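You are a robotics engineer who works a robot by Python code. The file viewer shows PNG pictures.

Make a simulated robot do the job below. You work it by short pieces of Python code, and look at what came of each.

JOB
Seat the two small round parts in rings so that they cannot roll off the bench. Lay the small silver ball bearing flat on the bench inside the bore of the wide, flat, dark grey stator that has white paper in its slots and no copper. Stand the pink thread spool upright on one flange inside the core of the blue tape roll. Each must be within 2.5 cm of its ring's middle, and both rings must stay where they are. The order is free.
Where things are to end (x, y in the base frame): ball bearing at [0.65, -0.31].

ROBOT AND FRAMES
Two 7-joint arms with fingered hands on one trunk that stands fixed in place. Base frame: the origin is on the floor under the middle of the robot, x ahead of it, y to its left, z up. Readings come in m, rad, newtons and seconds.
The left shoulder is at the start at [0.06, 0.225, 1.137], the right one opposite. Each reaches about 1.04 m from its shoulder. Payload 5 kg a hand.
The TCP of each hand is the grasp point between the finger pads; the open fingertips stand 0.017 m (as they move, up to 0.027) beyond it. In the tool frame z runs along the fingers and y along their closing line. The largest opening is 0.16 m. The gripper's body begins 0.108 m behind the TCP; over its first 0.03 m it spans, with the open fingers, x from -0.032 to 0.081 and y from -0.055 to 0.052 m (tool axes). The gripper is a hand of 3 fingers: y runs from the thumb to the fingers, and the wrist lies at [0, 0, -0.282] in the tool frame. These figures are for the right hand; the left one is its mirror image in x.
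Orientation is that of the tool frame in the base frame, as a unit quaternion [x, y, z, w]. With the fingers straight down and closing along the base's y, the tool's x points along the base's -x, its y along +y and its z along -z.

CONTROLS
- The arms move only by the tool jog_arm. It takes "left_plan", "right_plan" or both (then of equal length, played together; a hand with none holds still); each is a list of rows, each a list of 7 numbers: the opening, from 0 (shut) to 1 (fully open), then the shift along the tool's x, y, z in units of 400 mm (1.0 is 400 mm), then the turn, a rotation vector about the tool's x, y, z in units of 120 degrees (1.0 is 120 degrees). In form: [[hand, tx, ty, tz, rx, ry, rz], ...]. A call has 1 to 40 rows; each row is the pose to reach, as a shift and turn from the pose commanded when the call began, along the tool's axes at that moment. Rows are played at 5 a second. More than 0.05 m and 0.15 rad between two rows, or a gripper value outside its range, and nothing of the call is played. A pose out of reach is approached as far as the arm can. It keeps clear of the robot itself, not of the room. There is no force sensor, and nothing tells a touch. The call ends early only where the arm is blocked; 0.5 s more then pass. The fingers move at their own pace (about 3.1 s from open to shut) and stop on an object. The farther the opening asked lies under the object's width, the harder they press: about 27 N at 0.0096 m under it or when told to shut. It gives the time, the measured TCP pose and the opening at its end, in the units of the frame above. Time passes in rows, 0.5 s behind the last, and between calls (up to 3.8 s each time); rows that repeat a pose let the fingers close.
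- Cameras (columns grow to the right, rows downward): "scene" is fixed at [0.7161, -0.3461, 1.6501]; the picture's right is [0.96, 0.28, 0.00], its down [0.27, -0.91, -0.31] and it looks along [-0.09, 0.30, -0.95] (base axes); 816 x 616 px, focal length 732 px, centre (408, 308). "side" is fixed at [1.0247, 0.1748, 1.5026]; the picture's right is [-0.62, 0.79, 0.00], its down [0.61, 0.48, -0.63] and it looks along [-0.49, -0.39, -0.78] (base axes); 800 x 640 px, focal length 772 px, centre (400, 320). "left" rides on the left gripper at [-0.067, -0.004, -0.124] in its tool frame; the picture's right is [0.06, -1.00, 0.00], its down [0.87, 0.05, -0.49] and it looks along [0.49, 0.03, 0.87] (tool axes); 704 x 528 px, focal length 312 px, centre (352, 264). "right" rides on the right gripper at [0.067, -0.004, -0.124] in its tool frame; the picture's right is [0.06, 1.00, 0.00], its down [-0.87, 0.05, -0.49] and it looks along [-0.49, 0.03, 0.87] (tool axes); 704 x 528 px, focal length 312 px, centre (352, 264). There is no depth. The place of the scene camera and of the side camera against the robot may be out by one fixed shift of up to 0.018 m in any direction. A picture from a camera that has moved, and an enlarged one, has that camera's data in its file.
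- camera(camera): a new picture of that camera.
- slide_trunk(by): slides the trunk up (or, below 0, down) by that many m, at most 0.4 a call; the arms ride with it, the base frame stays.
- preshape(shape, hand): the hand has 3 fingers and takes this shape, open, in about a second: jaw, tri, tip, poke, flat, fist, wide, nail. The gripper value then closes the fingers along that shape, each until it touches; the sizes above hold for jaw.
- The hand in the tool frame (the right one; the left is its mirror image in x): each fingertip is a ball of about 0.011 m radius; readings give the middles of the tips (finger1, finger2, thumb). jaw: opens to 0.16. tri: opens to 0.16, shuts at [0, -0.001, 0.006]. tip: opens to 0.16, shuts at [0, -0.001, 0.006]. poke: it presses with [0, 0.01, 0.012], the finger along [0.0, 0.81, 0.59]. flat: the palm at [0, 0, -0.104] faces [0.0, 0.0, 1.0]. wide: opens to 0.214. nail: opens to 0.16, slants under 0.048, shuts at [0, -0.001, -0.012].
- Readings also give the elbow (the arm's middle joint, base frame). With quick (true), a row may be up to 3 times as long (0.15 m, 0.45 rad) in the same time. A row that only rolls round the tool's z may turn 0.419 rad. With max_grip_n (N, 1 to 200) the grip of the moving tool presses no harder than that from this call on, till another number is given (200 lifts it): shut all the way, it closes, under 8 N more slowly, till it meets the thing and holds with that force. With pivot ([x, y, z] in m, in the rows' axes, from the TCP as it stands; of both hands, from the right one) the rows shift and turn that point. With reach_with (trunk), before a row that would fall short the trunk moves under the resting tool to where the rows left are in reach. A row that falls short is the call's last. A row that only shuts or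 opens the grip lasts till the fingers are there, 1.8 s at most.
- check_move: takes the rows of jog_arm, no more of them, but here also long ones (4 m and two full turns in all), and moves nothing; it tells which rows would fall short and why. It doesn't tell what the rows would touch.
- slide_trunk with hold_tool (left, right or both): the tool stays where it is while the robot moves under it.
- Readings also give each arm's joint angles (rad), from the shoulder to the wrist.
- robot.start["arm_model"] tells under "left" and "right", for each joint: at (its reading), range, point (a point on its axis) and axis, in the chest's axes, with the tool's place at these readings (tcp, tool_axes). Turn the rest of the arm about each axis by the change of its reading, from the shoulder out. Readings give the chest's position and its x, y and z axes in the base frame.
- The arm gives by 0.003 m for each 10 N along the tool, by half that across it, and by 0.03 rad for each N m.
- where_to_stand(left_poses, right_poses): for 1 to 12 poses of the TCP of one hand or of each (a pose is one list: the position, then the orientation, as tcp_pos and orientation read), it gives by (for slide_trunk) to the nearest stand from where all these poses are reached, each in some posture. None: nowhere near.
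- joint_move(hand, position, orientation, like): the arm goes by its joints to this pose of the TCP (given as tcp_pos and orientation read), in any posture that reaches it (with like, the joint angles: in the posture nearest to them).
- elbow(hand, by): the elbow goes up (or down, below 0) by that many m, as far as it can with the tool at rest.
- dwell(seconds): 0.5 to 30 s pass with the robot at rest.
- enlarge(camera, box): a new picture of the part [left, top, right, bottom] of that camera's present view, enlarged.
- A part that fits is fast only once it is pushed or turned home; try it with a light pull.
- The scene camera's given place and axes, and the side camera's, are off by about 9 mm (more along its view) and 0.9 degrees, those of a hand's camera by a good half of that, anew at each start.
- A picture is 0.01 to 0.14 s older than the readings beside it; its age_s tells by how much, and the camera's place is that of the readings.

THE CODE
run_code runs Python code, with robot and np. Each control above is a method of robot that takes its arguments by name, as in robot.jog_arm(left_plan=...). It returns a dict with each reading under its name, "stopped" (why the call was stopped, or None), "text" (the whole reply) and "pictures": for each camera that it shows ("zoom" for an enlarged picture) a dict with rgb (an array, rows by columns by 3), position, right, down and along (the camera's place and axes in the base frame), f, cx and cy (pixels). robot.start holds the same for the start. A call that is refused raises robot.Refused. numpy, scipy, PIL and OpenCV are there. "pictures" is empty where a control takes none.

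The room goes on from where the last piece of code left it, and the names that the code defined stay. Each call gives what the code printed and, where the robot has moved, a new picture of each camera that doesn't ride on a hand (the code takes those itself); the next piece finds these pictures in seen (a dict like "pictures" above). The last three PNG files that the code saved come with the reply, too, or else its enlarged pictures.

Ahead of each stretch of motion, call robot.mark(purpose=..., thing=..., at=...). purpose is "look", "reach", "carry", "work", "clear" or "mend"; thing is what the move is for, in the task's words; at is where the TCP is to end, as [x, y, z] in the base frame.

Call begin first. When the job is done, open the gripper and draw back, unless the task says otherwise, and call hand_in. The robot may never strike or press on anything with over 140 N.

Request:
begin()

```text
The code runs in /workdir/runs/start0.
time_s: 0.0
left_tcp_pos: [0.6576, 0.1143, 0.989]
left_orientation: [0.0, 1.0, -0.001, 0.0]
left_gripper_width: 0.1602
left_shape: jaw
left_fingertips: [[-0.0148, 0.0919, 0.0059], [0.015, 0.0908, 0.0053], [-0.0003, -0.0909, 0.0057]]
left_joint angles: [-0.333, 0.77, -0.14, 1.429, -0.621, 1.23, 1.613]
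left_elbow: [0.3546, 0.2236, 1.4163]
right_tcp_pos: [0.5185, -0.2834, 1.0607]
right_orientation: [0.0, 1.0, 0.0, 0.0]
right_gripper_width: 0.1597
right_shape: jaw
right_fingertips: [[0.0145, 0.0899, 0.0075], [-0.0151, 0.0906, 0.0068], [0.0007, -0.0922, 0.005]]
right_joint angles: [0.105, 0.269, 0.166, 1.897, -0.798, 1.232, -1.611]
right_elbow: [0.2035, -0.3626, 1.4871]
trunk travel left (down, up): [-0.525, 0.065]
chest position: [0.0001, 0.0005, 1.138]
chest axes: [[1.0, 0.0, -0.0001], [0.0, 1.0, 0.0], [0.0001, 0.0, 1.0]]
at 0 s; pictures: scene, side
```

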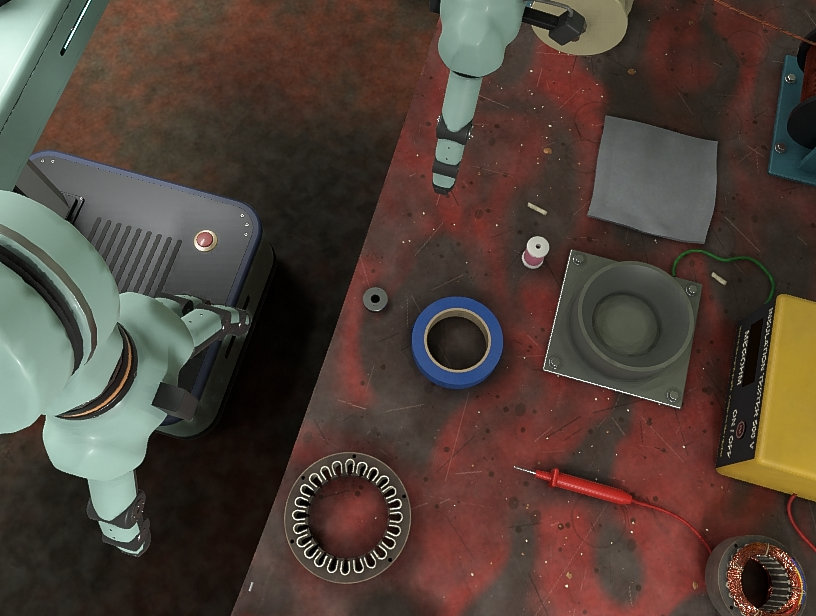

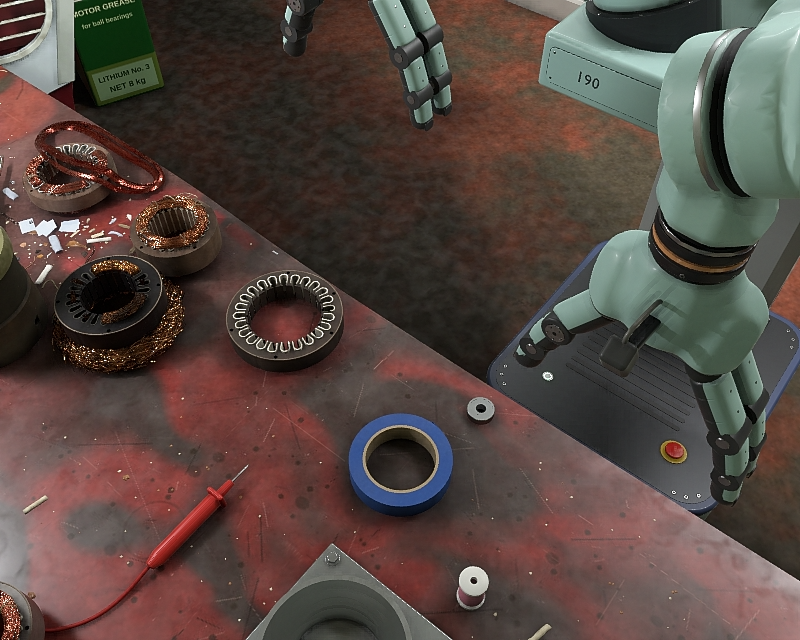

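```python
import numpy as np, json
from PIL import Image
print(robot.start.keys())
for k,v in robot.start['pictures'].items():
    print(k,{a:(b if a!='rgb' else b.shape) for a,b in v.items()})
print(robot.start['arm_model'])
Z={}
def zoom(cam,box,name):
    r=robot.enlarge(camera=cam,box=box)
    p=r['pictures']['zoom']
    Z[name]=p
    Image.fromarray(p['rgb']).save(name+'.png')
    print(name,{a:(b if a!='rgb' else b.shape) for a,b in p.items()})
    return p
zoom('scene',[345,270,405,330],'sc_bear')
zoom('scene',[495,215,575,295],'sc_spool')
zoom('scene',[270,440,430,600],'sc_stator')
```

```text
dict_keys(['stopped', 'text', 'time_s', 'left_tcp_pos', 'left_orientation', 'left_gripper_width', 'left_shape', 'left_fingertips', 'left_joint angles', 'left_elbow', 'right_tcp_pos', 'right_orientation', 'right_gripper_width', 'right_shape', 'right_fingertips', 'right_joint angles', 'right_elbow', 'trunk travel left (down, up)', 'chest position', 'chest axes', 'pictures', 'arm_model'])
scene {'position': array([ 0.7161, -0.3461,  1.6501]), 'right': array([0.9599, 0.2804, 0.    ]), 'down': array([ 0.2661, -0.911 , -0.3149]), 'along': array([-0.0883,  0.3023, -0.9491]), 'f': 732.2, 'cx': 408.0, 'cy': 308.0, 'age_s': 0.11, 'rgb': (616, 816, 3)}
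right {'position': array([ 0.4506, -0.287 ,  1.1843]), 'right': array([-0.0627,  0.9981,  0.0012]), 'down': array([0.8698, 0.054 , 0.4906]), 'along': array([ 0.4895,  0.0318, -0.8714]), 'f': 312.5, 'cx': 352.0, 'cy': 264.0, 'age_s': 0.032, 'rgb': (528, 704, 3)}
left {'position': array([0.7244, 0.1098, 1.1135]), 'right': array([-6.30e-02, -9.98e-01,  5.00e-04]), 'down': array([-0.8697,  0.0551,  0.4904]), 'along': array([-0.4894,  0.0306, -0.8715]), 'f': 312.5, 'cx': 352.0, 'cy': 264.0, 'age_s': 0.018, 'rgb': (528, 704, 3)}
side {'position': array([1.0247, 0.1748, 1.5026]), 'right': array([-0.6187,  0.7856,  0.    ]), 'down': array([ 0.6118,  0.4818, -0.6273]), 'along': array([-0.4929, -0.3881, -0.7788]), 'f': 771.8, 'cx': 400.0, 'cy': 320.0, 'age_s': 0.099, 'rgb': (640, 800, 3)}
{'left': {'at': [-0.33266, 0.76917, -0.1398, 1.4296, -0.62204, 1.22993, 1.61356], 'range': [[-2.25147, 2.25147], [-1.46608, 2.05949], [-2.56563, 2.56563], [0.03491, 2.56563], [-2.86234, 2.86234], [-2.86234, 2.86234], [-3.00197, 3.00197]], 'point': [[0.0599, 0.1663, -0.1603], [0.0599, 0.2249, 0.0001], [0.1391, 0.2289, 0.0908], [0.3519, 0.2253, 0.2786], [0.4641, 0.1918, 0.2544], [0.6571, 0.1143, 0.1342], [0.6572, 0.1143, 0.0642]], 'axis': [[-0.0001, 0.3429, 0.9394], [0.3266, 0.8879, -0.3241], [-0.6574, -0.033, -0.7528], [0.2288, 0.9431, -0.2411], [-0.8034, 0.3228, 0.5004], [0.0366, 0.8652, 0.5001], [-0.0005, 0.0001, 1.0]], 'slides': [False, False, False, False, False, False, False], 'tcp': [0.6573, 0.1143, -0.1476], 'tool_axes': [[-1.0, -0.0001, -0.0005], [-0.0001, 1.0, -0.0001], [0.0005, -0.0001, -1.0]]}, 'right': {'at': [0.10507, 0.26878, 0.16563, 1.8963, -0.79796, 1.23273, -1.61094], 'range': [[-2.25147, 2.25147], [-1.46608, 2.05949], [-2.56563, 2.56563], [0.03491, 2.56563], [-2.86234, 2.86234],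 [-2.86234, 2.86234], [-3.00197, 3.00197]], 'point': [[0.0599, -0.1662, -0.1603], [0.0599, -0.2248, 0.0001], [0.0917, -0.2677, 0.1081], [0.2034, -0.3622, 0.3513], [0.3187, -0.3445, 0.3252], [0.5177, -0.2829, 0.2054], [0.5177, -0.2829, 0.1354]], 'axis': [[0.0001, 0.3429, -0.9394], [0.1048, 0.9342, 0.341], [0.2639, -0.3567, 0.8962], [-0.0548, 0.9221, 0.3831], [0.828, 0.2564, -0.4987], [0.035, 0.8654, -0.4999], [0.0002, 0.0003, -1.0]], 'slides': [False, False, False, False, False, False, False], 'tcp': [0.5177, -0.2828, -0.0763], 'tool_axes': [[-1.0, 0.0003, -0.0002], [0.0003, 1.0, 0.0003], [0.0002, 0.0003, -1.0]]}}
sc_bear {'position': array([ 0.7161, -0.3461,  1.6501]), 'right': array([0.9599, 0.2804, 0.    ]), 'down': array([ 0.2661, -0.911 , -0.3149]), 'along': array([-0.0883,  0.3023, -0.9491]), 'f': 7517.1, 'cx': 746.8, 'cy': 390.1, 'age_s': 0.11, 'rgb': (616, 816, 3)}
sc_spool {'position': array([ 0.7161, -0.3461,  1.6501]), 'right': array([0.9599, 0.2804, 0.    ]), 'down': array([ 0.2661, -0.911 , -0.3149]), 'along': array([-0.0883,  0.3023, -0.9491]), 'f': 5637.9, 'cx': -569.9, 'cy': 716.1, 'age_s': 0.11, 'rgb': (616, 816, 3)}
sc_stator {'position': array([ 0.7161, -0.3461,  1.6501]), 'right': array([0.9599, 0.2804, 0.    ]), 'down': array([ 0.2661, -0.911 , -0.3149]), 'along': array([-0.0883,  0.3023, -0.9491]), 'f': 2818.9, 'cx': 631.3, 'cy': -508.2, 'age_s': 0.11, 'rgb': (616, 816, 3)}
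at 0 s; pictures: sc_bear.png, sc_spool.png, sc_stator.png
```

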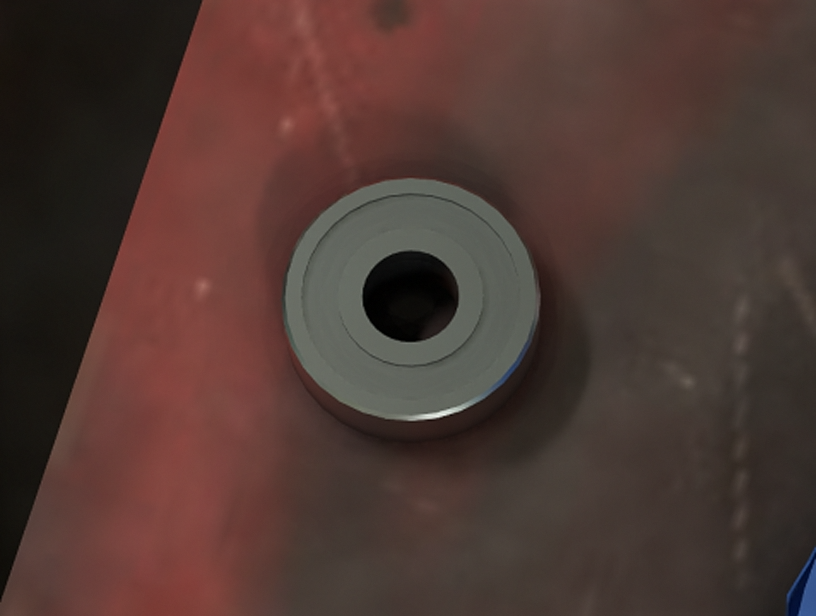

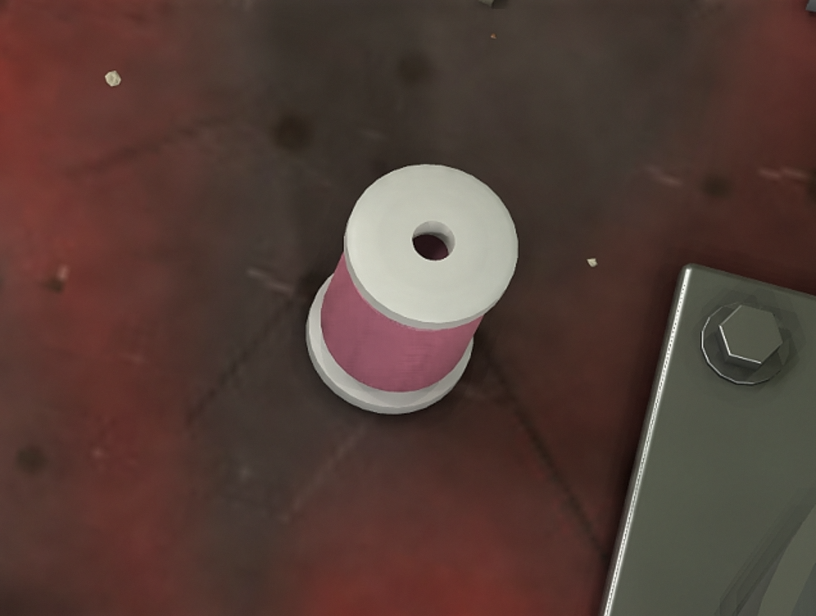

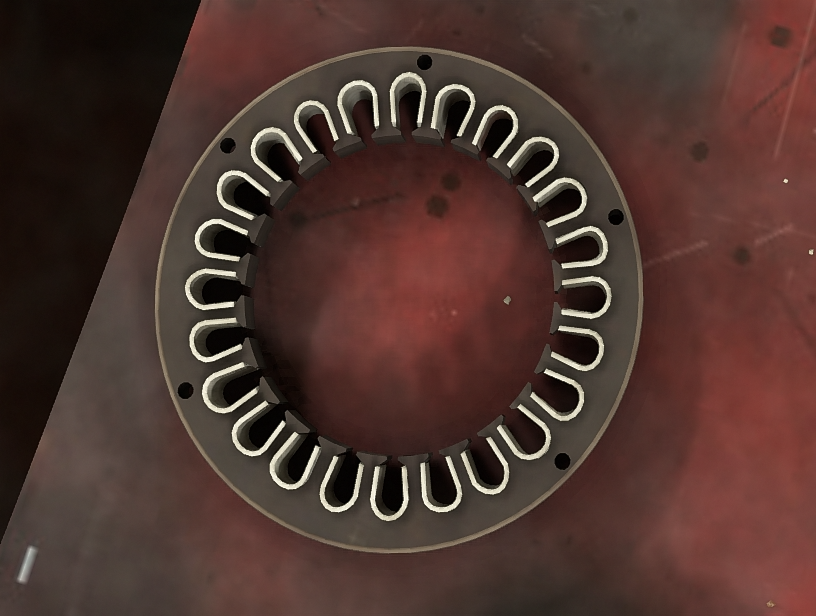

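```python
zoom('side',[450,380,510,440],'sd_bear')
zoom('side',[432,548,512,628],'sd_spool')
zoom('side',[210,250,360,390],'sd_stator')
```

```text
sd_bear {'position': array([1.0247, 0.1748, 1.5026]), 'right': array([-0.6187,  0.7856,  0.    ]), 'down': array([ 0.6118,  0.4818, -0.6273]), 'along': array([-0.4929, -0.3881, -0.7788]), 'f': 8232.9, 'cx': -453.3, 'cy': -640.0, 'age_s': 0.099, 'rgb': (640, 800, 3)}
sd_spool {'position': array([1.0247, 0.1748, 1.5026]), 'right': array([-0.6187,  0.7856,  0.    ]), 'down': array([ 0.6118,  0.4818, -0.6273]), 'along': array([-0.4929, -0.3881, -0.7788]), 'f': 6174.7, 'cx': -176.0, 'cy': -1824.0, 'age_s': 0.099, 'rgb': (640, 800, 3)}
sd_stator {'position': array([1.0247, 0.1748, 1.5026]), 'right': array([-0.6187,  0.7856,  0.    ]), 'down': array([ 0.6118,  0.4818, -0.6273]), 'along': array([-0.4929, -0.3881, -0.7788]), 'f': 3528.4, 'cx': 925.7, 'cy': 320.0, 'age_s': 0.099, 'rgb': (640, 800, 3)}
at 0 s; pictures: sd_bear.png, sd_spool.png, sd_stator.png
```

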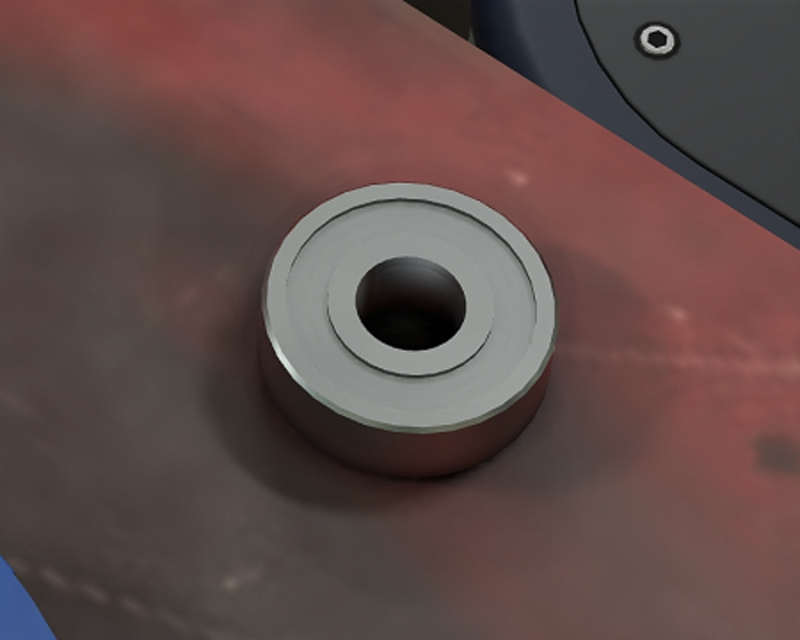

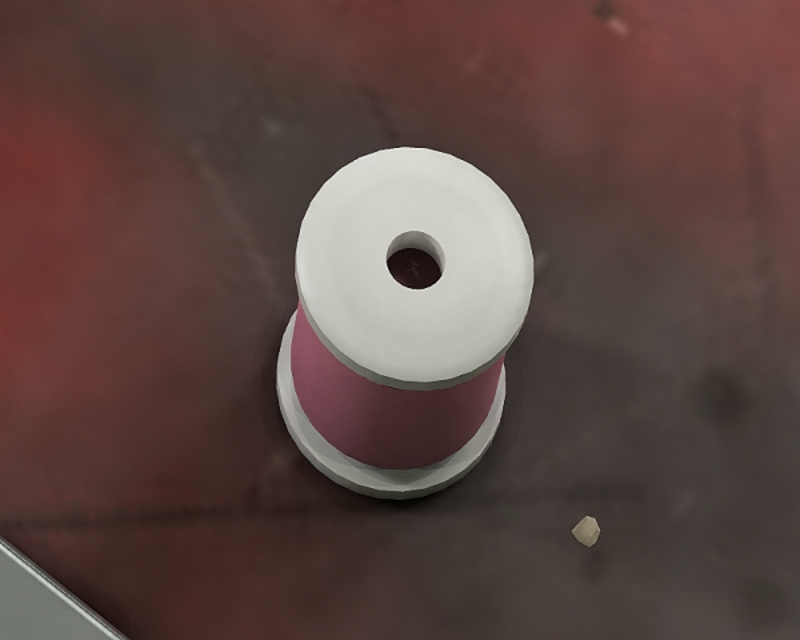

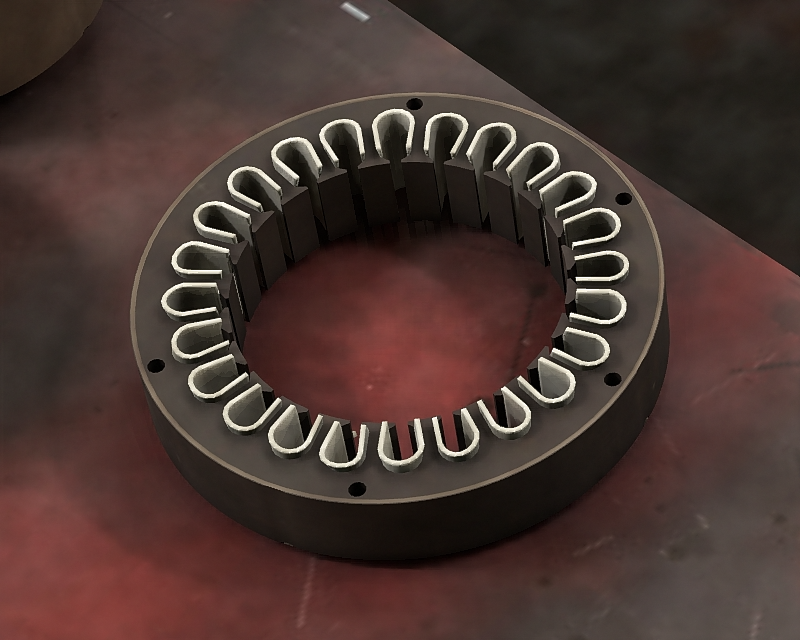

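```python
zoom('side',[335,400,465,530],'sd_tape')
zoom('scene',[398,282,518,402],'sc_tape')
Image.fromarray(np.hstack([robot.start['pictures']['left']['rgb'],robot.start['pictures']['right']['rgb']])).save('hands0.png')
```

```text
sd_tape {'position': array([1.0247, 0.1748, 1.5026]), 'right': array([-0.6187,  0.7856,  0.    ]), 'down': array([ 0.6118,  0.4818, -0.6273]), 'along': array([-0.4929, -0.3881, -0.7788]), 'f': 3799.8, 'cx': 400.0, 'cy': -393.8, 'age_s': 0.099, 'rgb': (640, 800, 3)}
sc_tape {'position': array([ 0.7161, -0.3461,  1.6501]), 'right': array([0.9599, 0.2804, 0.    ]), 'down': array([ 0.2661, -0.911 , -0.3149]), 'along': array([-0.0883,  0.3023, -0.9491]), 'f': 3758.6, 'cx': 151.3, 'cy': 133.5, 'age_s': 0.11, 'rgb': (616, 816, 3)}
at 0 s; pictures: sd_tape.png, sc_tape.png, hands0.png
```

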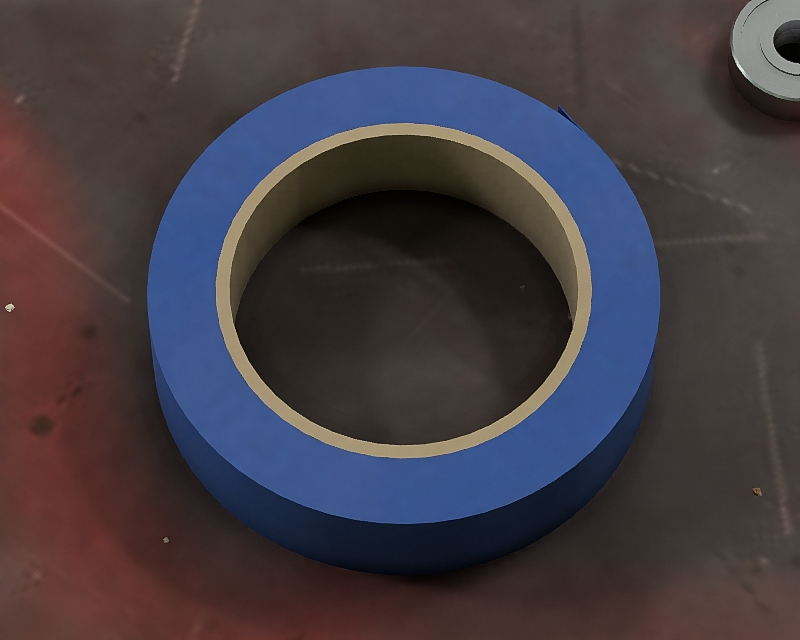

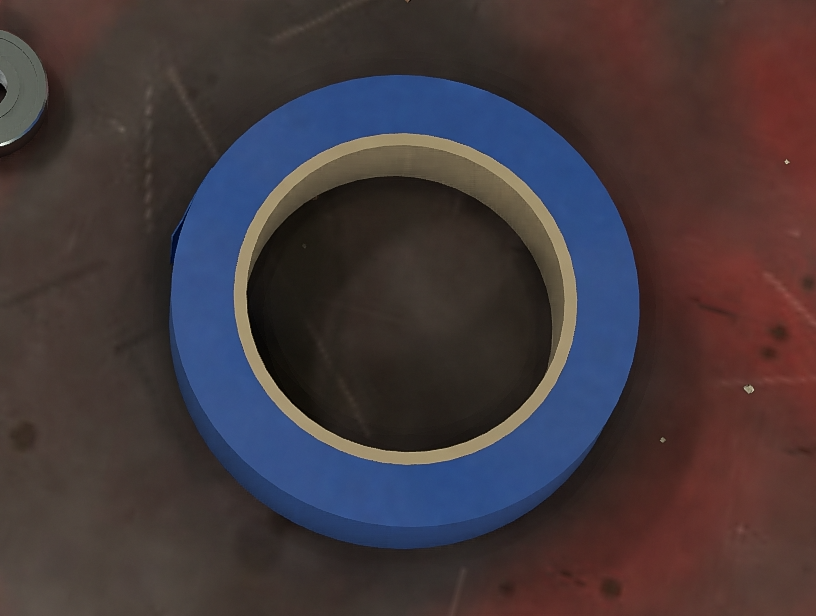

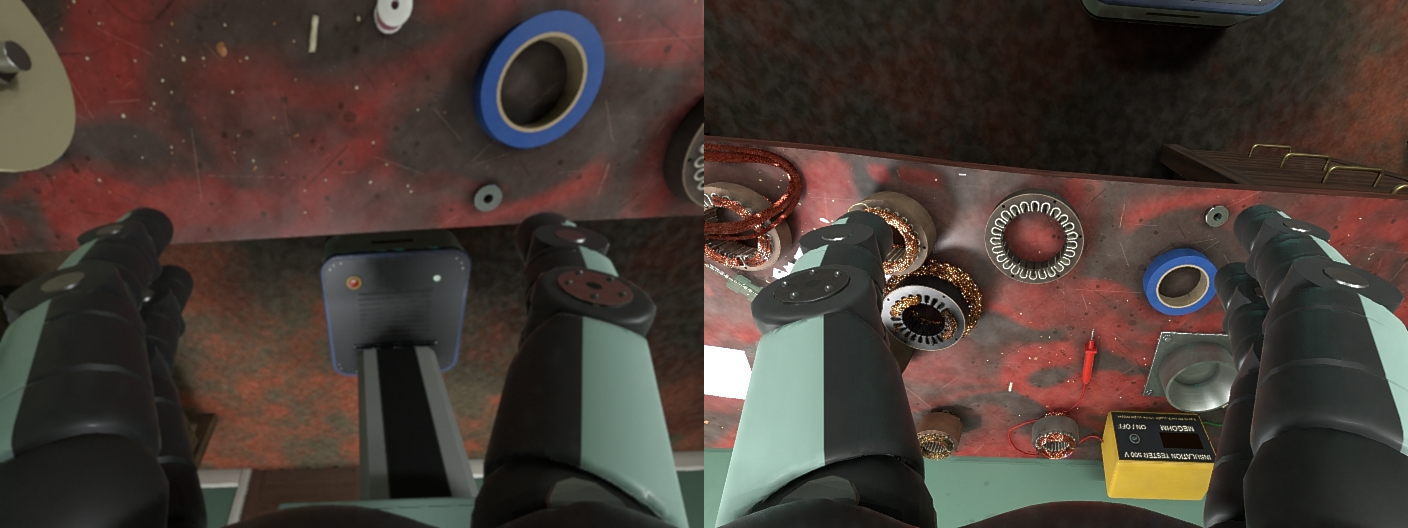

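```python
def ray(p,u,v):
    d=np.array(p['along'])+np.array(p['right'])*(u-p['cx'])/p['f']+np.array(p['down'])*(v-p['cy'])/p['f']
    return np.array(p['position'],float),d/np.linalg.norm(d)
def tri(obs):
    A=np.zeros((3,3));b=np.zeros(3)
    rs=[ray(*o) for o in obs]
    for o,d in rs:
        M=np.eye(3)-np.outer(d,d);A+=M;b+=M@o
    X=np.linalg.solve(A,b)
    return X,[round(float(np.linalg.norm(np.cross(X-o,d))),4) for o,d in rs]
def proj(p,X):
    d=np.array(X)-p['position'];z=d@p['along']
    return np.array([p['cx']+p['f']*(d@p['right'])/z,p['cy']+p['f']*(d@p['down'])/z])
def onz(p,u,v,z):
    o,d=ray(p,u,v);return o+d*(z-o[2])/d[2]
print('bear',tri([(Z['sc_bear'],411,297),(Z['sd_bear'],411,304)]))
print('spool',tri([(Z['sc_spool'],433,241),(Z['sd_spool'],415,260)]))
print('tape',tri([(Z['sc_tape'],405,298),(Z['sd_tape'],404,290)]))
print('stator',tri([(Z['sc_stator'],399,299),(Z['sd_stator'],398,292)]))
zoom('left',[440,150,540,250],'l_bear')
zoom('left',[340,0,440,75],'l_spool')
zoom('right',[470,175,560,260],'r_bear')
```

```text
bear (array([ 0.58426377, -0.05270785,  0.73190765]), [0.0015, 0.0015])
spool (array([0.77167522, 0.06306874, 0.77268148]), [0.0019, 0.0019])
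tape (array([ 0.7027088 , -0.08088341,  0.74808327]), [0.0028, 0.0028])
stator (array([ 0.63208107, -0.32724128,  0.74390184]), [0.0053, 0.0053])
l_bear {'position': array([0.7244, 0.1098, 1.1135]), 'right': array([-6.30e-02, -9.98e-01,  5.00e-04]), 'down': array([-0.8697,  0.0551,  0.4904]), 'along': array([-0.4894,  0.0306, -0.8715]), 'f': 1650.1, 'cx': -376.6, 'cy': 601.9, 'age_s': 0.018, 'rgb': (528, 704, 3)}
l_spool {'position': array([0.7244, 0.1098, 1.1135]), 'right': array([-6.30e-02, -9.98e-01,  5.00e-04]), 'down': array([-0.8697,  0.0551,  0.4904]), 'along': array([-0.4894,  0.0306, -0.8715]), 'f': 2200.2, 'cx': 84.5, 'cy': 1858.6, 'age_s': 0.018, 'rgb': (528, 704, 3)}
r_bear {'position': array([ 0.4506, -0.287 ,  1.1843]), 'right': array([-0.0627,  0.9981,  0.0012]), 'down': array([0.8698, 0.054 , 0.4906]), 'along': array([ 0.4895,  0.0318, -0.8714]), 'f': 1941.3, 'cx': -660.5, 'cy': 552.8, 'age_s': 0.032, 'rgb': (528, 704, 3)}
at 0 s; pictures: l_bear.png, l_spool.png, r_bear.png
```

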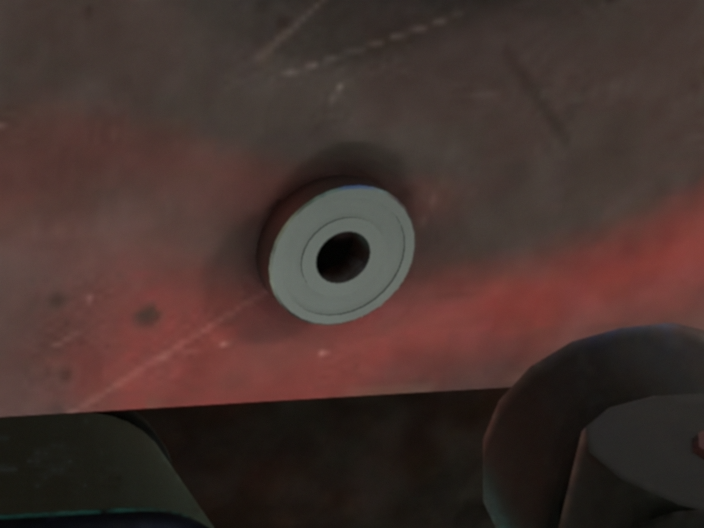

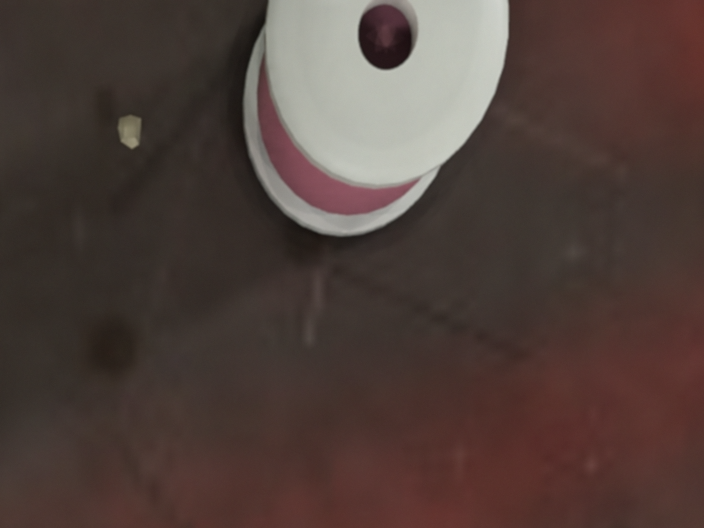

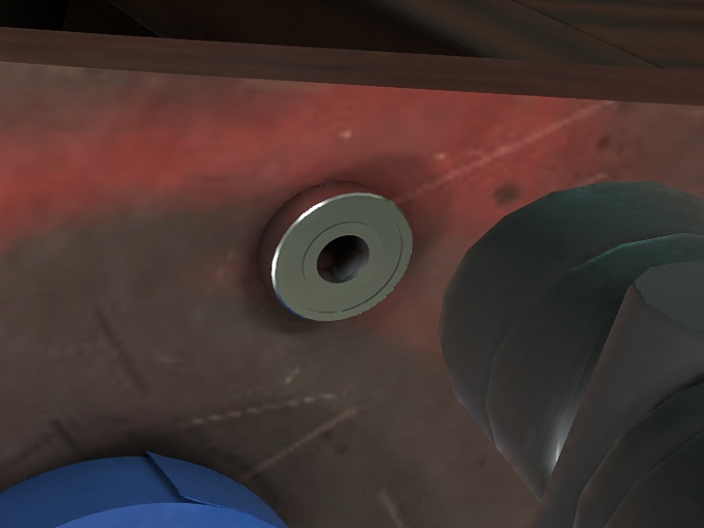

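```python
print(tri([(Z['l_bear'],343,257),(Z['r_bear'],343,259)]))
zoom('right',[270,180,400,295],'r_stator')
zoom('right',[425,235,530,330],'r_tape')
zoom('left',[455,0,625,160],'l_tape')
```

```text
(array([ 0.59971882, -0.04266248,  0.75480744]), [0.0015, 0.0015])
r_stator {'position': array([ 0.4506, -0.287 ,  1.1843]), 'right': array([-0.0627,  0.9981,  0.0012]), 'down': array([0.8698, 0.054 , 0.4906]), 'along': array([ 0.4895,  0.0318, -0.8714]), 'f': 1434.9, 'cx': 430.1, 'cy': 385.7, 'age_s': 0.032, 'rgb': (528, 704, 3)}
r_tape {'position': array([ 0.4506, -0.287 ,  1.1843]), 'right': array([-0.0627,  0.9981,  0.0012]), 'down': array([0.8698, 0.054 , 0.4906]), 'along': array([ 0.4895,  0.0318, -0.8714]), 'f': 1737.0, 'cx': -345.5, 'cy': 161.2, 'age_s': 0.032, 'rgb': (528, 704, 3)}
l_tape {'position': array([0.7244, 0.1098, 1.1135]), 'right': array([-6.30e-02, -9.98e-01,  5.00e-04]), 'down': array([-0.8697,  0.0551,  0.4904]), 'along': array([-0.4894,  0.0306, -0.8715]), 'f': 1031.3, 'cx': -268.4, 'cy': 871.2, 'age_s': 0.018, 'rgb': (528, 704, 3)}
at 0 s; pictures: r_stator.png, r_tape.png, l_tape.png
```

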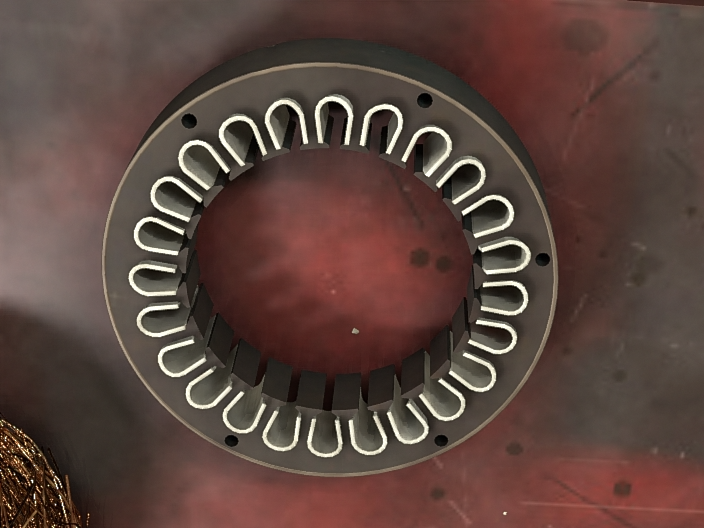

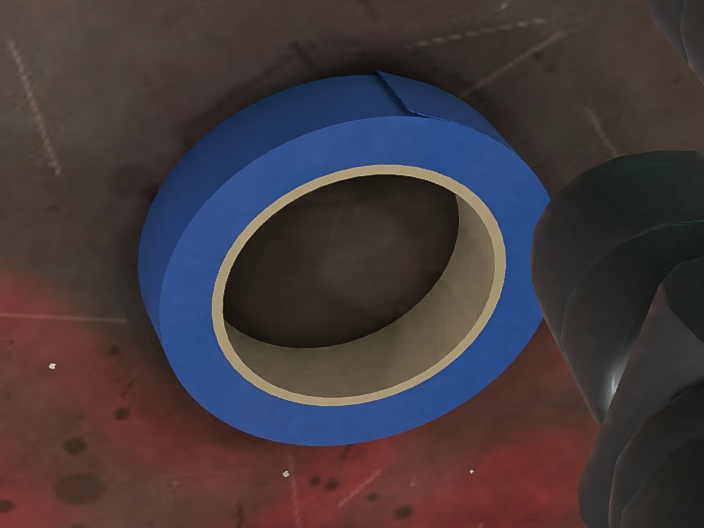

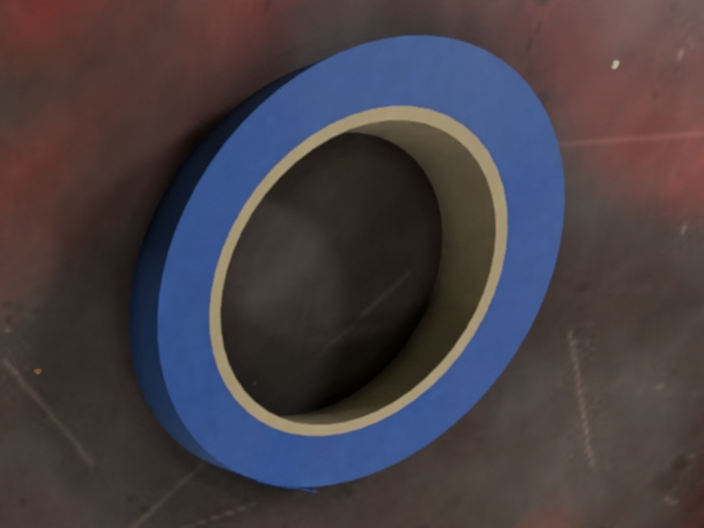

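```python
import cv2
P0=robot.start['pictures']
from scipy.spatial.transform import Rotation as R
def tips_world(r,h):
    Rm=R.from_quat(r[h+'_orientation']).as_matrix()
    return np.array(r[h+'_tcp_pos'])+np.array(r[h+'_fingertips'])@Rm.T
for h in ['left','right']:
    T=tips_world(robot.start,h)
    print(h,T)
    for c in P0:
        print('  ',c,[np.round(proj(P0[c],t),1).tolist() for t in T])
zoom('scene',[410,130,490,210],'sc_lthumb')
zoom('scene',[180,280,270,360],'sc_rf')
zoom('scene',[80,490,170,570],'sc_rthumb')
```

```text
left [[0.6724     0.20618802 0.98291621]
 [0.6426     0.20508922 0.98351841]
 [0.6579     0.02338878 0.98348181]]
   scene [[510.8, 30.6], [484.3, 24.7], [454.6, 169.1]]
   right [[850.5, 389.9], [877.8, 368.4], [675.7, 371.6]]
   left [[147.7, 234.3], [172.0, 289.3], [549.2, 240.7]]
   side [[730.7, 491.2], [745.7, 461.4], [529.5, 353.9]]
right [[ 0.504  -0.1935  1.0532]
 [ 0.5336 -0.1928  1.0539]
 [ 0.5178 -0.3756  1.0557]]
   scene [[221.5, 299.3], [253.9, 307.4], [154.1, 514.2]]
   right [[547.8, 236.1], [528.2, 290.4], [148.0, 243.3]]
   left [[1006.5, 564.6], [1073.2, 539.7], [1489.7, 549.0]]
   side [[433.8, 99.6], [415.8, 113.9], [287.0, 39.5]]
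sc_lthumb {'position': array([ 0.7161, -0.3461,  1.6501]), 'right': array([0.9599, 0.2804, 0.    ]), 'down': array([ 0.2661, -0.911 , -0.3149]), 'along': array([-0.0883,  0.3023, -0.9491]), 'f': 5637.9, 'cx': 84.6, 'cy': 1370.6, 'age_s': 0.11, 'rgb': (616, 816, 3)}
sc_rf {'position': array([ 0.7161, -0.3461,  1.6501]), 'right': array([0.9599, 0.2804, 0.    ]), 'down': array([ 0.2661, -0.911 , -0.3149]), 'along': array([-0.0883,  0.3023, -0.9491]), 'f': 5637.9, 'cx': 1817.1, 'cy': 215.6, 'age_s': 0.11, 'rgb': (616, 816, 3)}
sc_rthumb {'position': array([ 0.7161, -0.3461,  1.6501]), 'right': array([0.9599, 0.2804, 0.    ]), 'down': array([ 0.2661, -0.911 , -0.3149]), 'along': array([-0.0883,  0.3023, -0.9491]), 'f': 5637.9, 'cx': 2587.1, 'cy': -1401.4, 'age_s': 0.11, 'rgb': (616, 816, 3)}
at 0 s; pictures: sc_lthumb.png, sc_rf.png, sc_rthumb.png
```

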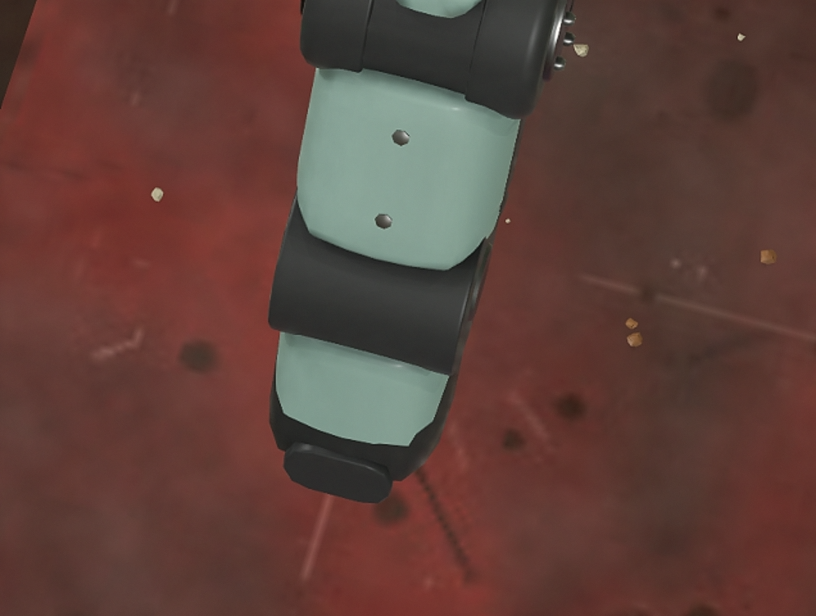

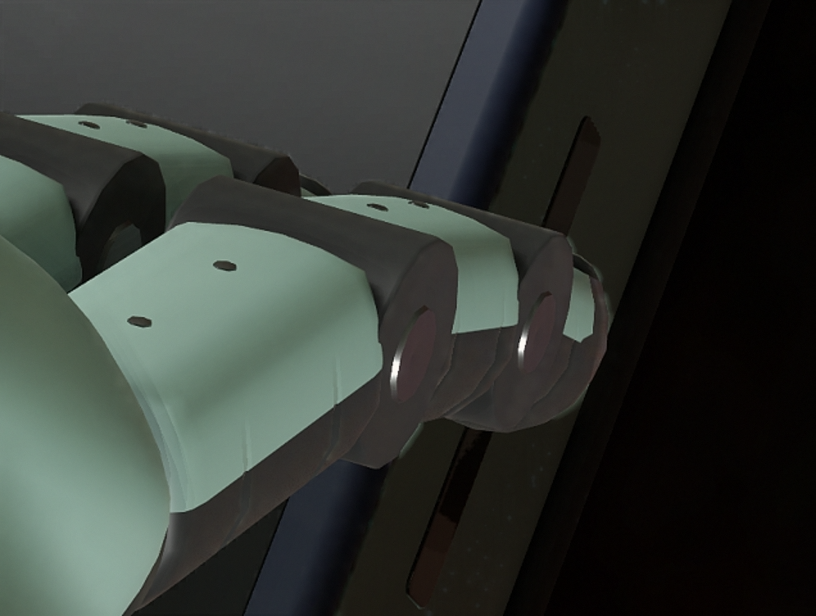

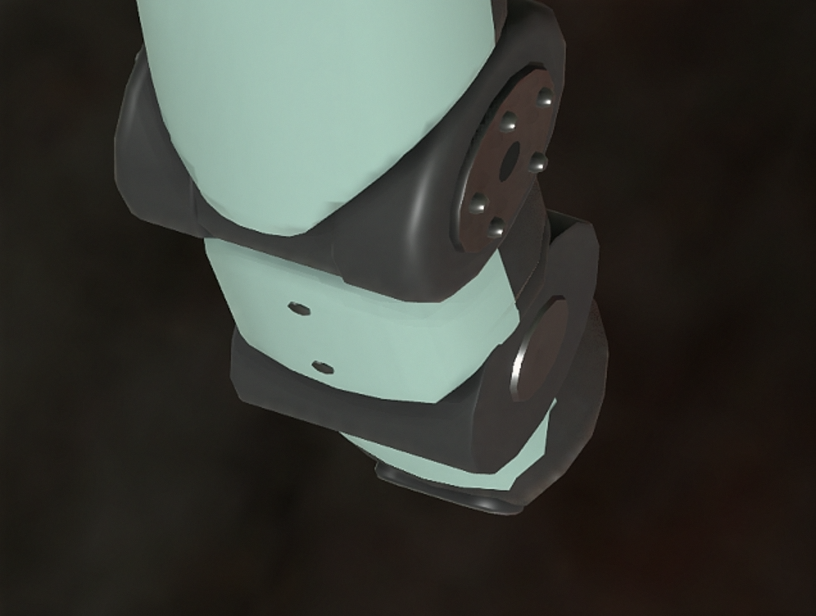

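```python
zoom('side',[390,70,470,150],'sd_rf')
zoom('side',[495,310,575,390],'sd_lthumb')
zoom('side',[690,430,780,520],'sd_lf')
```

```text
sd_rf {'position': array([1.0247, 0.1748, 1.5026]), 'right': array([-0.6187,  0.7856,  0.    ]), 'down': array([ 0.6118,  0.4818, -0.6273]), 'along': array([-0.4929, -0.3881, -0.7788]), 'f': 6174.7, 'cx': 160.0, 'cy': 2000.0, 'age_s': 0.099, 'rgb': (640, 800, 3)}
sd_lthumb {'position': array([1.0247, 0.1748, 1.5026]), 'right': array([-0.6187,  0.7856,  0.    ]), 'down': array([ 0.6118,  0.4818, -0.6273]), 'along': array([-0.4929, -0.3881, -0.7788]), 'f': 6174.7, 'cx': -680.0, 'cy': 80.0, 'age_s': 0.099, 'rgb': (640, 800, 3)}
sd_lf {'position': array([1.0247, 0.1748, 1.5026]), 'right': array([-0.6187,  0.7856,  0.    ]), 'down': array([ 0.6118,  0.4818, -0.6273]), 'along': array([-0.4929, -0.3881, -0.7788]), 'f': 5488.6, 'cx': -1982.2, 'cy': -782.2, 'age_s': 0.099, 'rgb': (640, 800, 3)}
at 0 s; pictures: sd_rf.png, sd_lthumb.png, sd_lf.png
```

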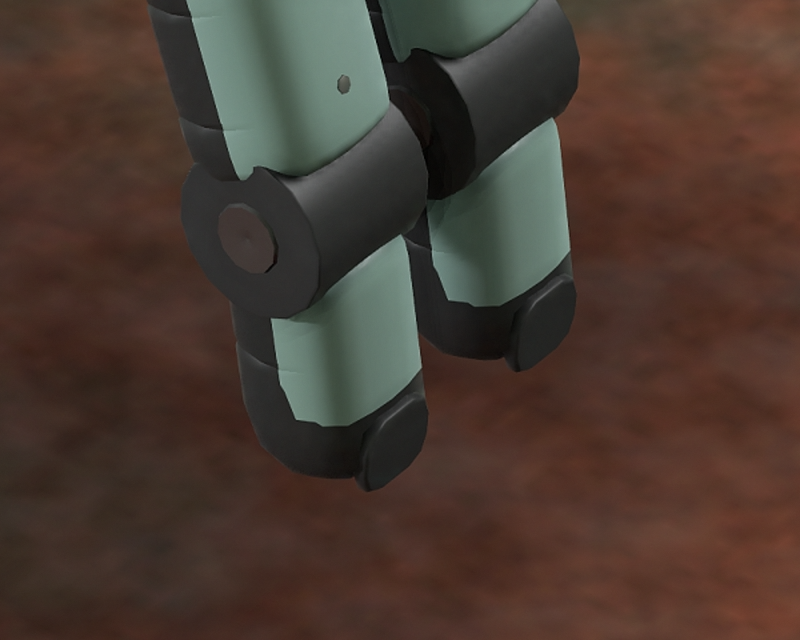

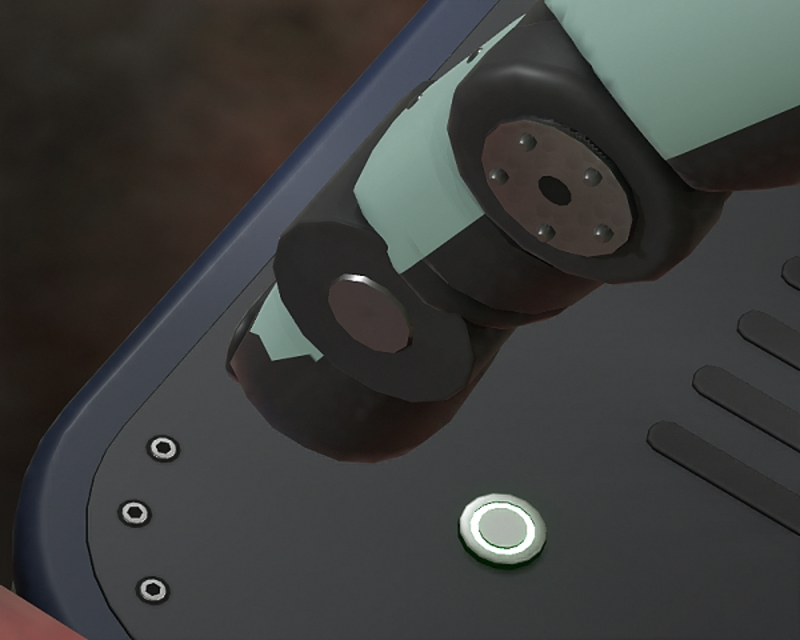

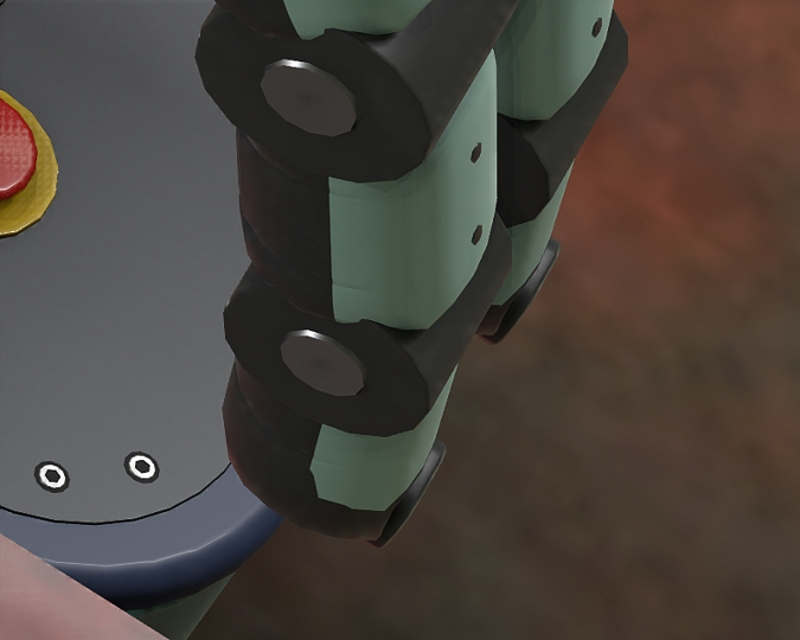

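```python
from scipy.optimize import least_squares
def orig(name,cam,u,v):
    p=Z[name];q=P0[cam]
    return np.array([(u-p['cx'])/p['f']*q['f']+q['cx'],(v-p['cy'])/p['f']*q['f']+q['cy']])
cmap={'sc':'scene','sd':'side','l':'left','r':'right'}
def O(name,u,v): 
    c=cmap[name.split('_')[0]]
    return (c,orig(name,c,u,v))
pts={ 'bear':[O('sc_bear',411,297),O('sd_bear',411,304),O('l_bear',343,257),O('r_bear',343,259)],
 'spool':[O('sc_spool',433,241),O('sd_spool',415,260),O('l_spool',388,35)],
 'hA':[O('sc_stator',424,62),O('sd_stator',612,379),O('r_stator',542,259)],
 'hB':[O('sc_stator',616,217),O('sd_stator',357,489),O('r_stator',441,440)],
 'hC':[O('sc_stator',562,461),O('sd_stator',156,366),O('r_stator',231,440)],
 'hD':[O('sc_stator',185,390),O('sd_stator',414,104),O('r_stator',189,121)],
 'hE':[O('sc_stator',228,145),O('sd_stator',623,199),O('r_stator',424,101)],
 't1':[O('sc_tape',749,389),O('r_tape',285,474),O('sd_tape',166,540)],
 't2':[O('sc_stator',507,300),O('r_stator',355,330)],
 't3':[O('sc_spool',113,78),O('sd_spool',586,531),O('l_spool',130,131)],
}
TL=tips_world(robot.start,'left');TR=tips_world(robot.start,'right')
known=[(O('sc_lthumb',352,405),TL[2]),(O('sc_rf',510,340),TR[1]),(O('sc_rthumb',490,390),TR[2]),
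 (O('sd_rf',333,388),TR[1]),(O('sd_rf',482,270),TR[0]),(O('sd_lthumb',350,355),TL[2]),(O('sd_lf',332,430),TL[0])]
cams=['scene','side','left','right']
def corr(p,dx):
    Rm=R.from_rotvec(dx[3:]).as_matrix()
    q=dict(p);q['position']=p['position']+dx[:3]
    for k in ['right','down','along']: q[k]=Rm@p[k]
    return q
def fit(pts,known,verbose=True):
    names=list(pts)
    X0=np.array([tri([(P0[c],*uv) for c,uv in pts[n]])[0] for n in names])
    def unpack(x):
        sh=x[:3];D={c:x[3+6*i:9+6*i].copy() for i,c in enumerate(cams)}
        C={}
        for c in cams:
            d=D[c].copy()
            if c in('scene','side'): d[:3]+=sh
            C[c]=corr(P0[c],d)
        return sh,D,C,x[27],x[28],x[29:].reshape(-1,3)
    def res(x):
        sh,D,C,zt,zs,X=unpack(x)
        r=list(sh/0.010)
        for c in cams:
            s=1 if c in('scene','side') else 0.55
            r+=list(D[c][:3]/(0.006*s))+list(D[c][3:]/(np.radians(0.55)*s))
        for n,Xn in zip(names,X):
            for c,uv in pts[n]: r+=list((proj(C[c],Xn)-uv)/(0.6 if n[0]=='m' else 0.3))
            if n[0] in 'tm': r.append((Xn[2]-zt)/0.0007)
            if n[0]=='h': r.append((Xn[2]-zs)/0.0003)
        for (c,uv),Xk in known: r+=list((proj(C[c],Xk)-uv)/2.0)
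        return np.array(r)
    x0=np.r_[np.zeros(27),0.74,0.77,X0.ravel()]
    s=least_squares(res,x0,loss='soft_l1',x_scale='jac')
    sh,D,C,zt,zs,X=unpack(s.x)
    if verbose:
        print('cost',s.cost,'shift',sh.round(4),'zt',zt,'zs',zs)
        for c in cams: print(c,D[c][:3].round(4),np.degrees(D[c][3:]).round(2))
        for n,Xn in zip(names,X):
            if n[0]!='m': print(n,Xn.round(4),[np.round(proj(C[c],Xn)-uv,1).tolist() for c,uv in pts[n]])
        for (c,uv),Xk in known: print(c,(proj(C[c],Xk)-uv).round(1))
        cov=np.linalg.inv(s.jac.T@s.jac);print('sd zt',cov[27,27]**.5,'bear',np.sqrt(np.diag(cov)[29:32]))
    return C,zt,zs,dict(zip(names,X)),D,sh
C,zt,zs,XX,D,sh=fit(pts,known)
```

```text
cost 247.63595257872197 shift [ 0.003   0.0132 -0.0017] zt 0.7531314570947133 zs 0.7779236404952625
scene [-0.0029  0.0081 -0.0083] [-0.1  -0.42 -0.23]
side [ 0.0046 -0.0021  0.0061] [-0.4   0.44  0.7 ]
left [-0.002  -0.0016  0.0043] [-0.12  0.13  0.14]
right [-0.0022 -0.0026  0.0034] [ 0.01 -0.27 -0.26]
bear [ 0.5987 -0.046   0.7605] [[0.0, -0.2], [-0.2, 0.1], [0.1, 0.0], [0.0, -0.2]]
spool [0.7784 0.0687 0.7928] [[-0.2, -1.2], [-0.5, 0.1], [0.0, 0.0]]
hA [ 0.6335 -0.2433  0.7779] [[0.1, 0.0], [-0.0, -0.0], [0.1, -0.1]]
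hB [ 0.7017 -0.2706  0.7779] [[0.1, -0.2], [-0.4, -0.2], [0.1, -0.1]]
hC [ 0.7058 -0.3408  0.7778] [[0.1, -0.1], [-0.2, -0.3], [0.2, -0.1]]
hD [ 0.5949 -0.3526  0.778 ] [[0.1, 0.1], [0.4, 0.1], [-0.1, -0.0]]
hE [ 0.5846 -0.2831  0.778 ] [[0.1, 0.2], [0.2, 0.1], [-0.0, -0.1]]
t1 [ 0.7881 -0.0743  0.7695] [[-8.1, 0.4], [-0.2, 1.1], [0.4, 0.5]]
t2 [ 0.6761 -0.3017  0.7525] [[-0.2, -0.1], [-0.1, 0.5]]
t3 [0.7774 0.0979 0.7529] [[40.2, 12.0], [0.4, -0.3], [-0.1, -0.0]]
scene [ 1.3 -3.2]
scene [-1.2  0.2]
scene [-2.2 -1.2]
side [-2.  -0.2]
side [-2.8  0.7]
side [ 0.  -0.3]
side [ 0.1 -0.4]
sd zt 0.003742705829848706 bear [0.00201025 0.00132873 0.0031037 ]
at 0 s; pictures: none, as the robot has not moved
```

```python
pts.pop('t1'); pts['t3']=pts['t3'][1:]
C,zt,zs,XX,D,sh=fit(pts,known)
def rect(p,z,x0=0.55,x1=1.0,y0=-0.5,y1=0.3,res=0.001):
    xs=np.arange(x0,x1,res);ys=np.arange(y0,y1,res)
    G=np.stack(np.meshgrid(xs,ys,indexing='ij'),-1);G=np.concatenate([G,np.full(G.shape[:2]+(1,),z)],-1)
    d=G-p['position'];zz=d@p['along']
    u=p['cx']+p['f']*(d@p['right'])/zz;v=p['cy']+p['f']*(d@p['down'])/zz
    return cv2.remap(p['rgb'],(u-0.5).astype('f4'),(v-0.5).astype('f4'),cv2.INTER_CUBIC)
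ims={c:rect(C[c],zt) for c in cams}
Image.fromarray(np.vstack([np.hstack([ims['scene'],ims['side']]),np.hstack([ims['left'],ims['right']])])).save('rect.png')
```

```text
cost 9.756952274926677 shift [0.0023 0.0091 0.0001] zt 0.7480477546800741 zs 0.7758805404340484
scene [-0.0039  0.0119 -0.0099] [-0.05 -0.57 -0.09]
side [ 0.0055 -0.0034  0.01  ] [0.03 0.18 0.47]
left [-0.0014 -0.0009  0.0023] [-0.11  0.14 -0.06]
right [-0.0008 -0.0019  0.0025] [-0.1  -0.07 -0.09]
bear [ 0.5984 -0.045   0.7577] [[0.0, 0.0], [0.0, 0.0], [0.0, 0.0], [-0.0, 0.0]]
spool [0.7789 0.0693 0.7905] [[-0.0, 0.0], [0.0, -0.0], [-0.0, -0.0]]
hA [ 0.6338 -0.2427  0.7759] [[0.0, 0.1], [0.1, -0.0], [0.0, 0.0]]
hB [ 0.7021 -0.27    0.7759] [[-0.1, -0.1], [-0.1, 0.0], [-0.0, 0.0]]
hC [ 0.7064 -0.3403  0.7758] [[-0.0, -0.1], [-0.1, -0.1], [0.1, 0.0]]
hD [ 0.5953 -0.3522  0.7759] [[0.1, -0.0], [0.1, -0.0], [-0.1, -0.1]]
hE [ 0.5849 -0.2826  0.7759] [[0.1, 0.1], [0.0, -0.0], [0.1, -0.1]]
t2 [ 0.6768 -0.3011  0.748 ] [[-0.0, -0.0], [-0.0, 0.0]]
t3 [0.7783 0.0983 0.7481] [[0.0, 0.0], [0.0, 0.0]]
scene [ 1.9 -2.6]
scene [-0.7  0.1]
scene [-2.3 -1.4]
side [-1.8 -0.2]
side [-2.7  0.6]
side [0.6 0. ]
side [-0.5 -0.5]
sd zt 0.003088010969592795 bear [0.00183953 0.00116638 0.00279725]
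at 0 s; pictures: rect.png
```

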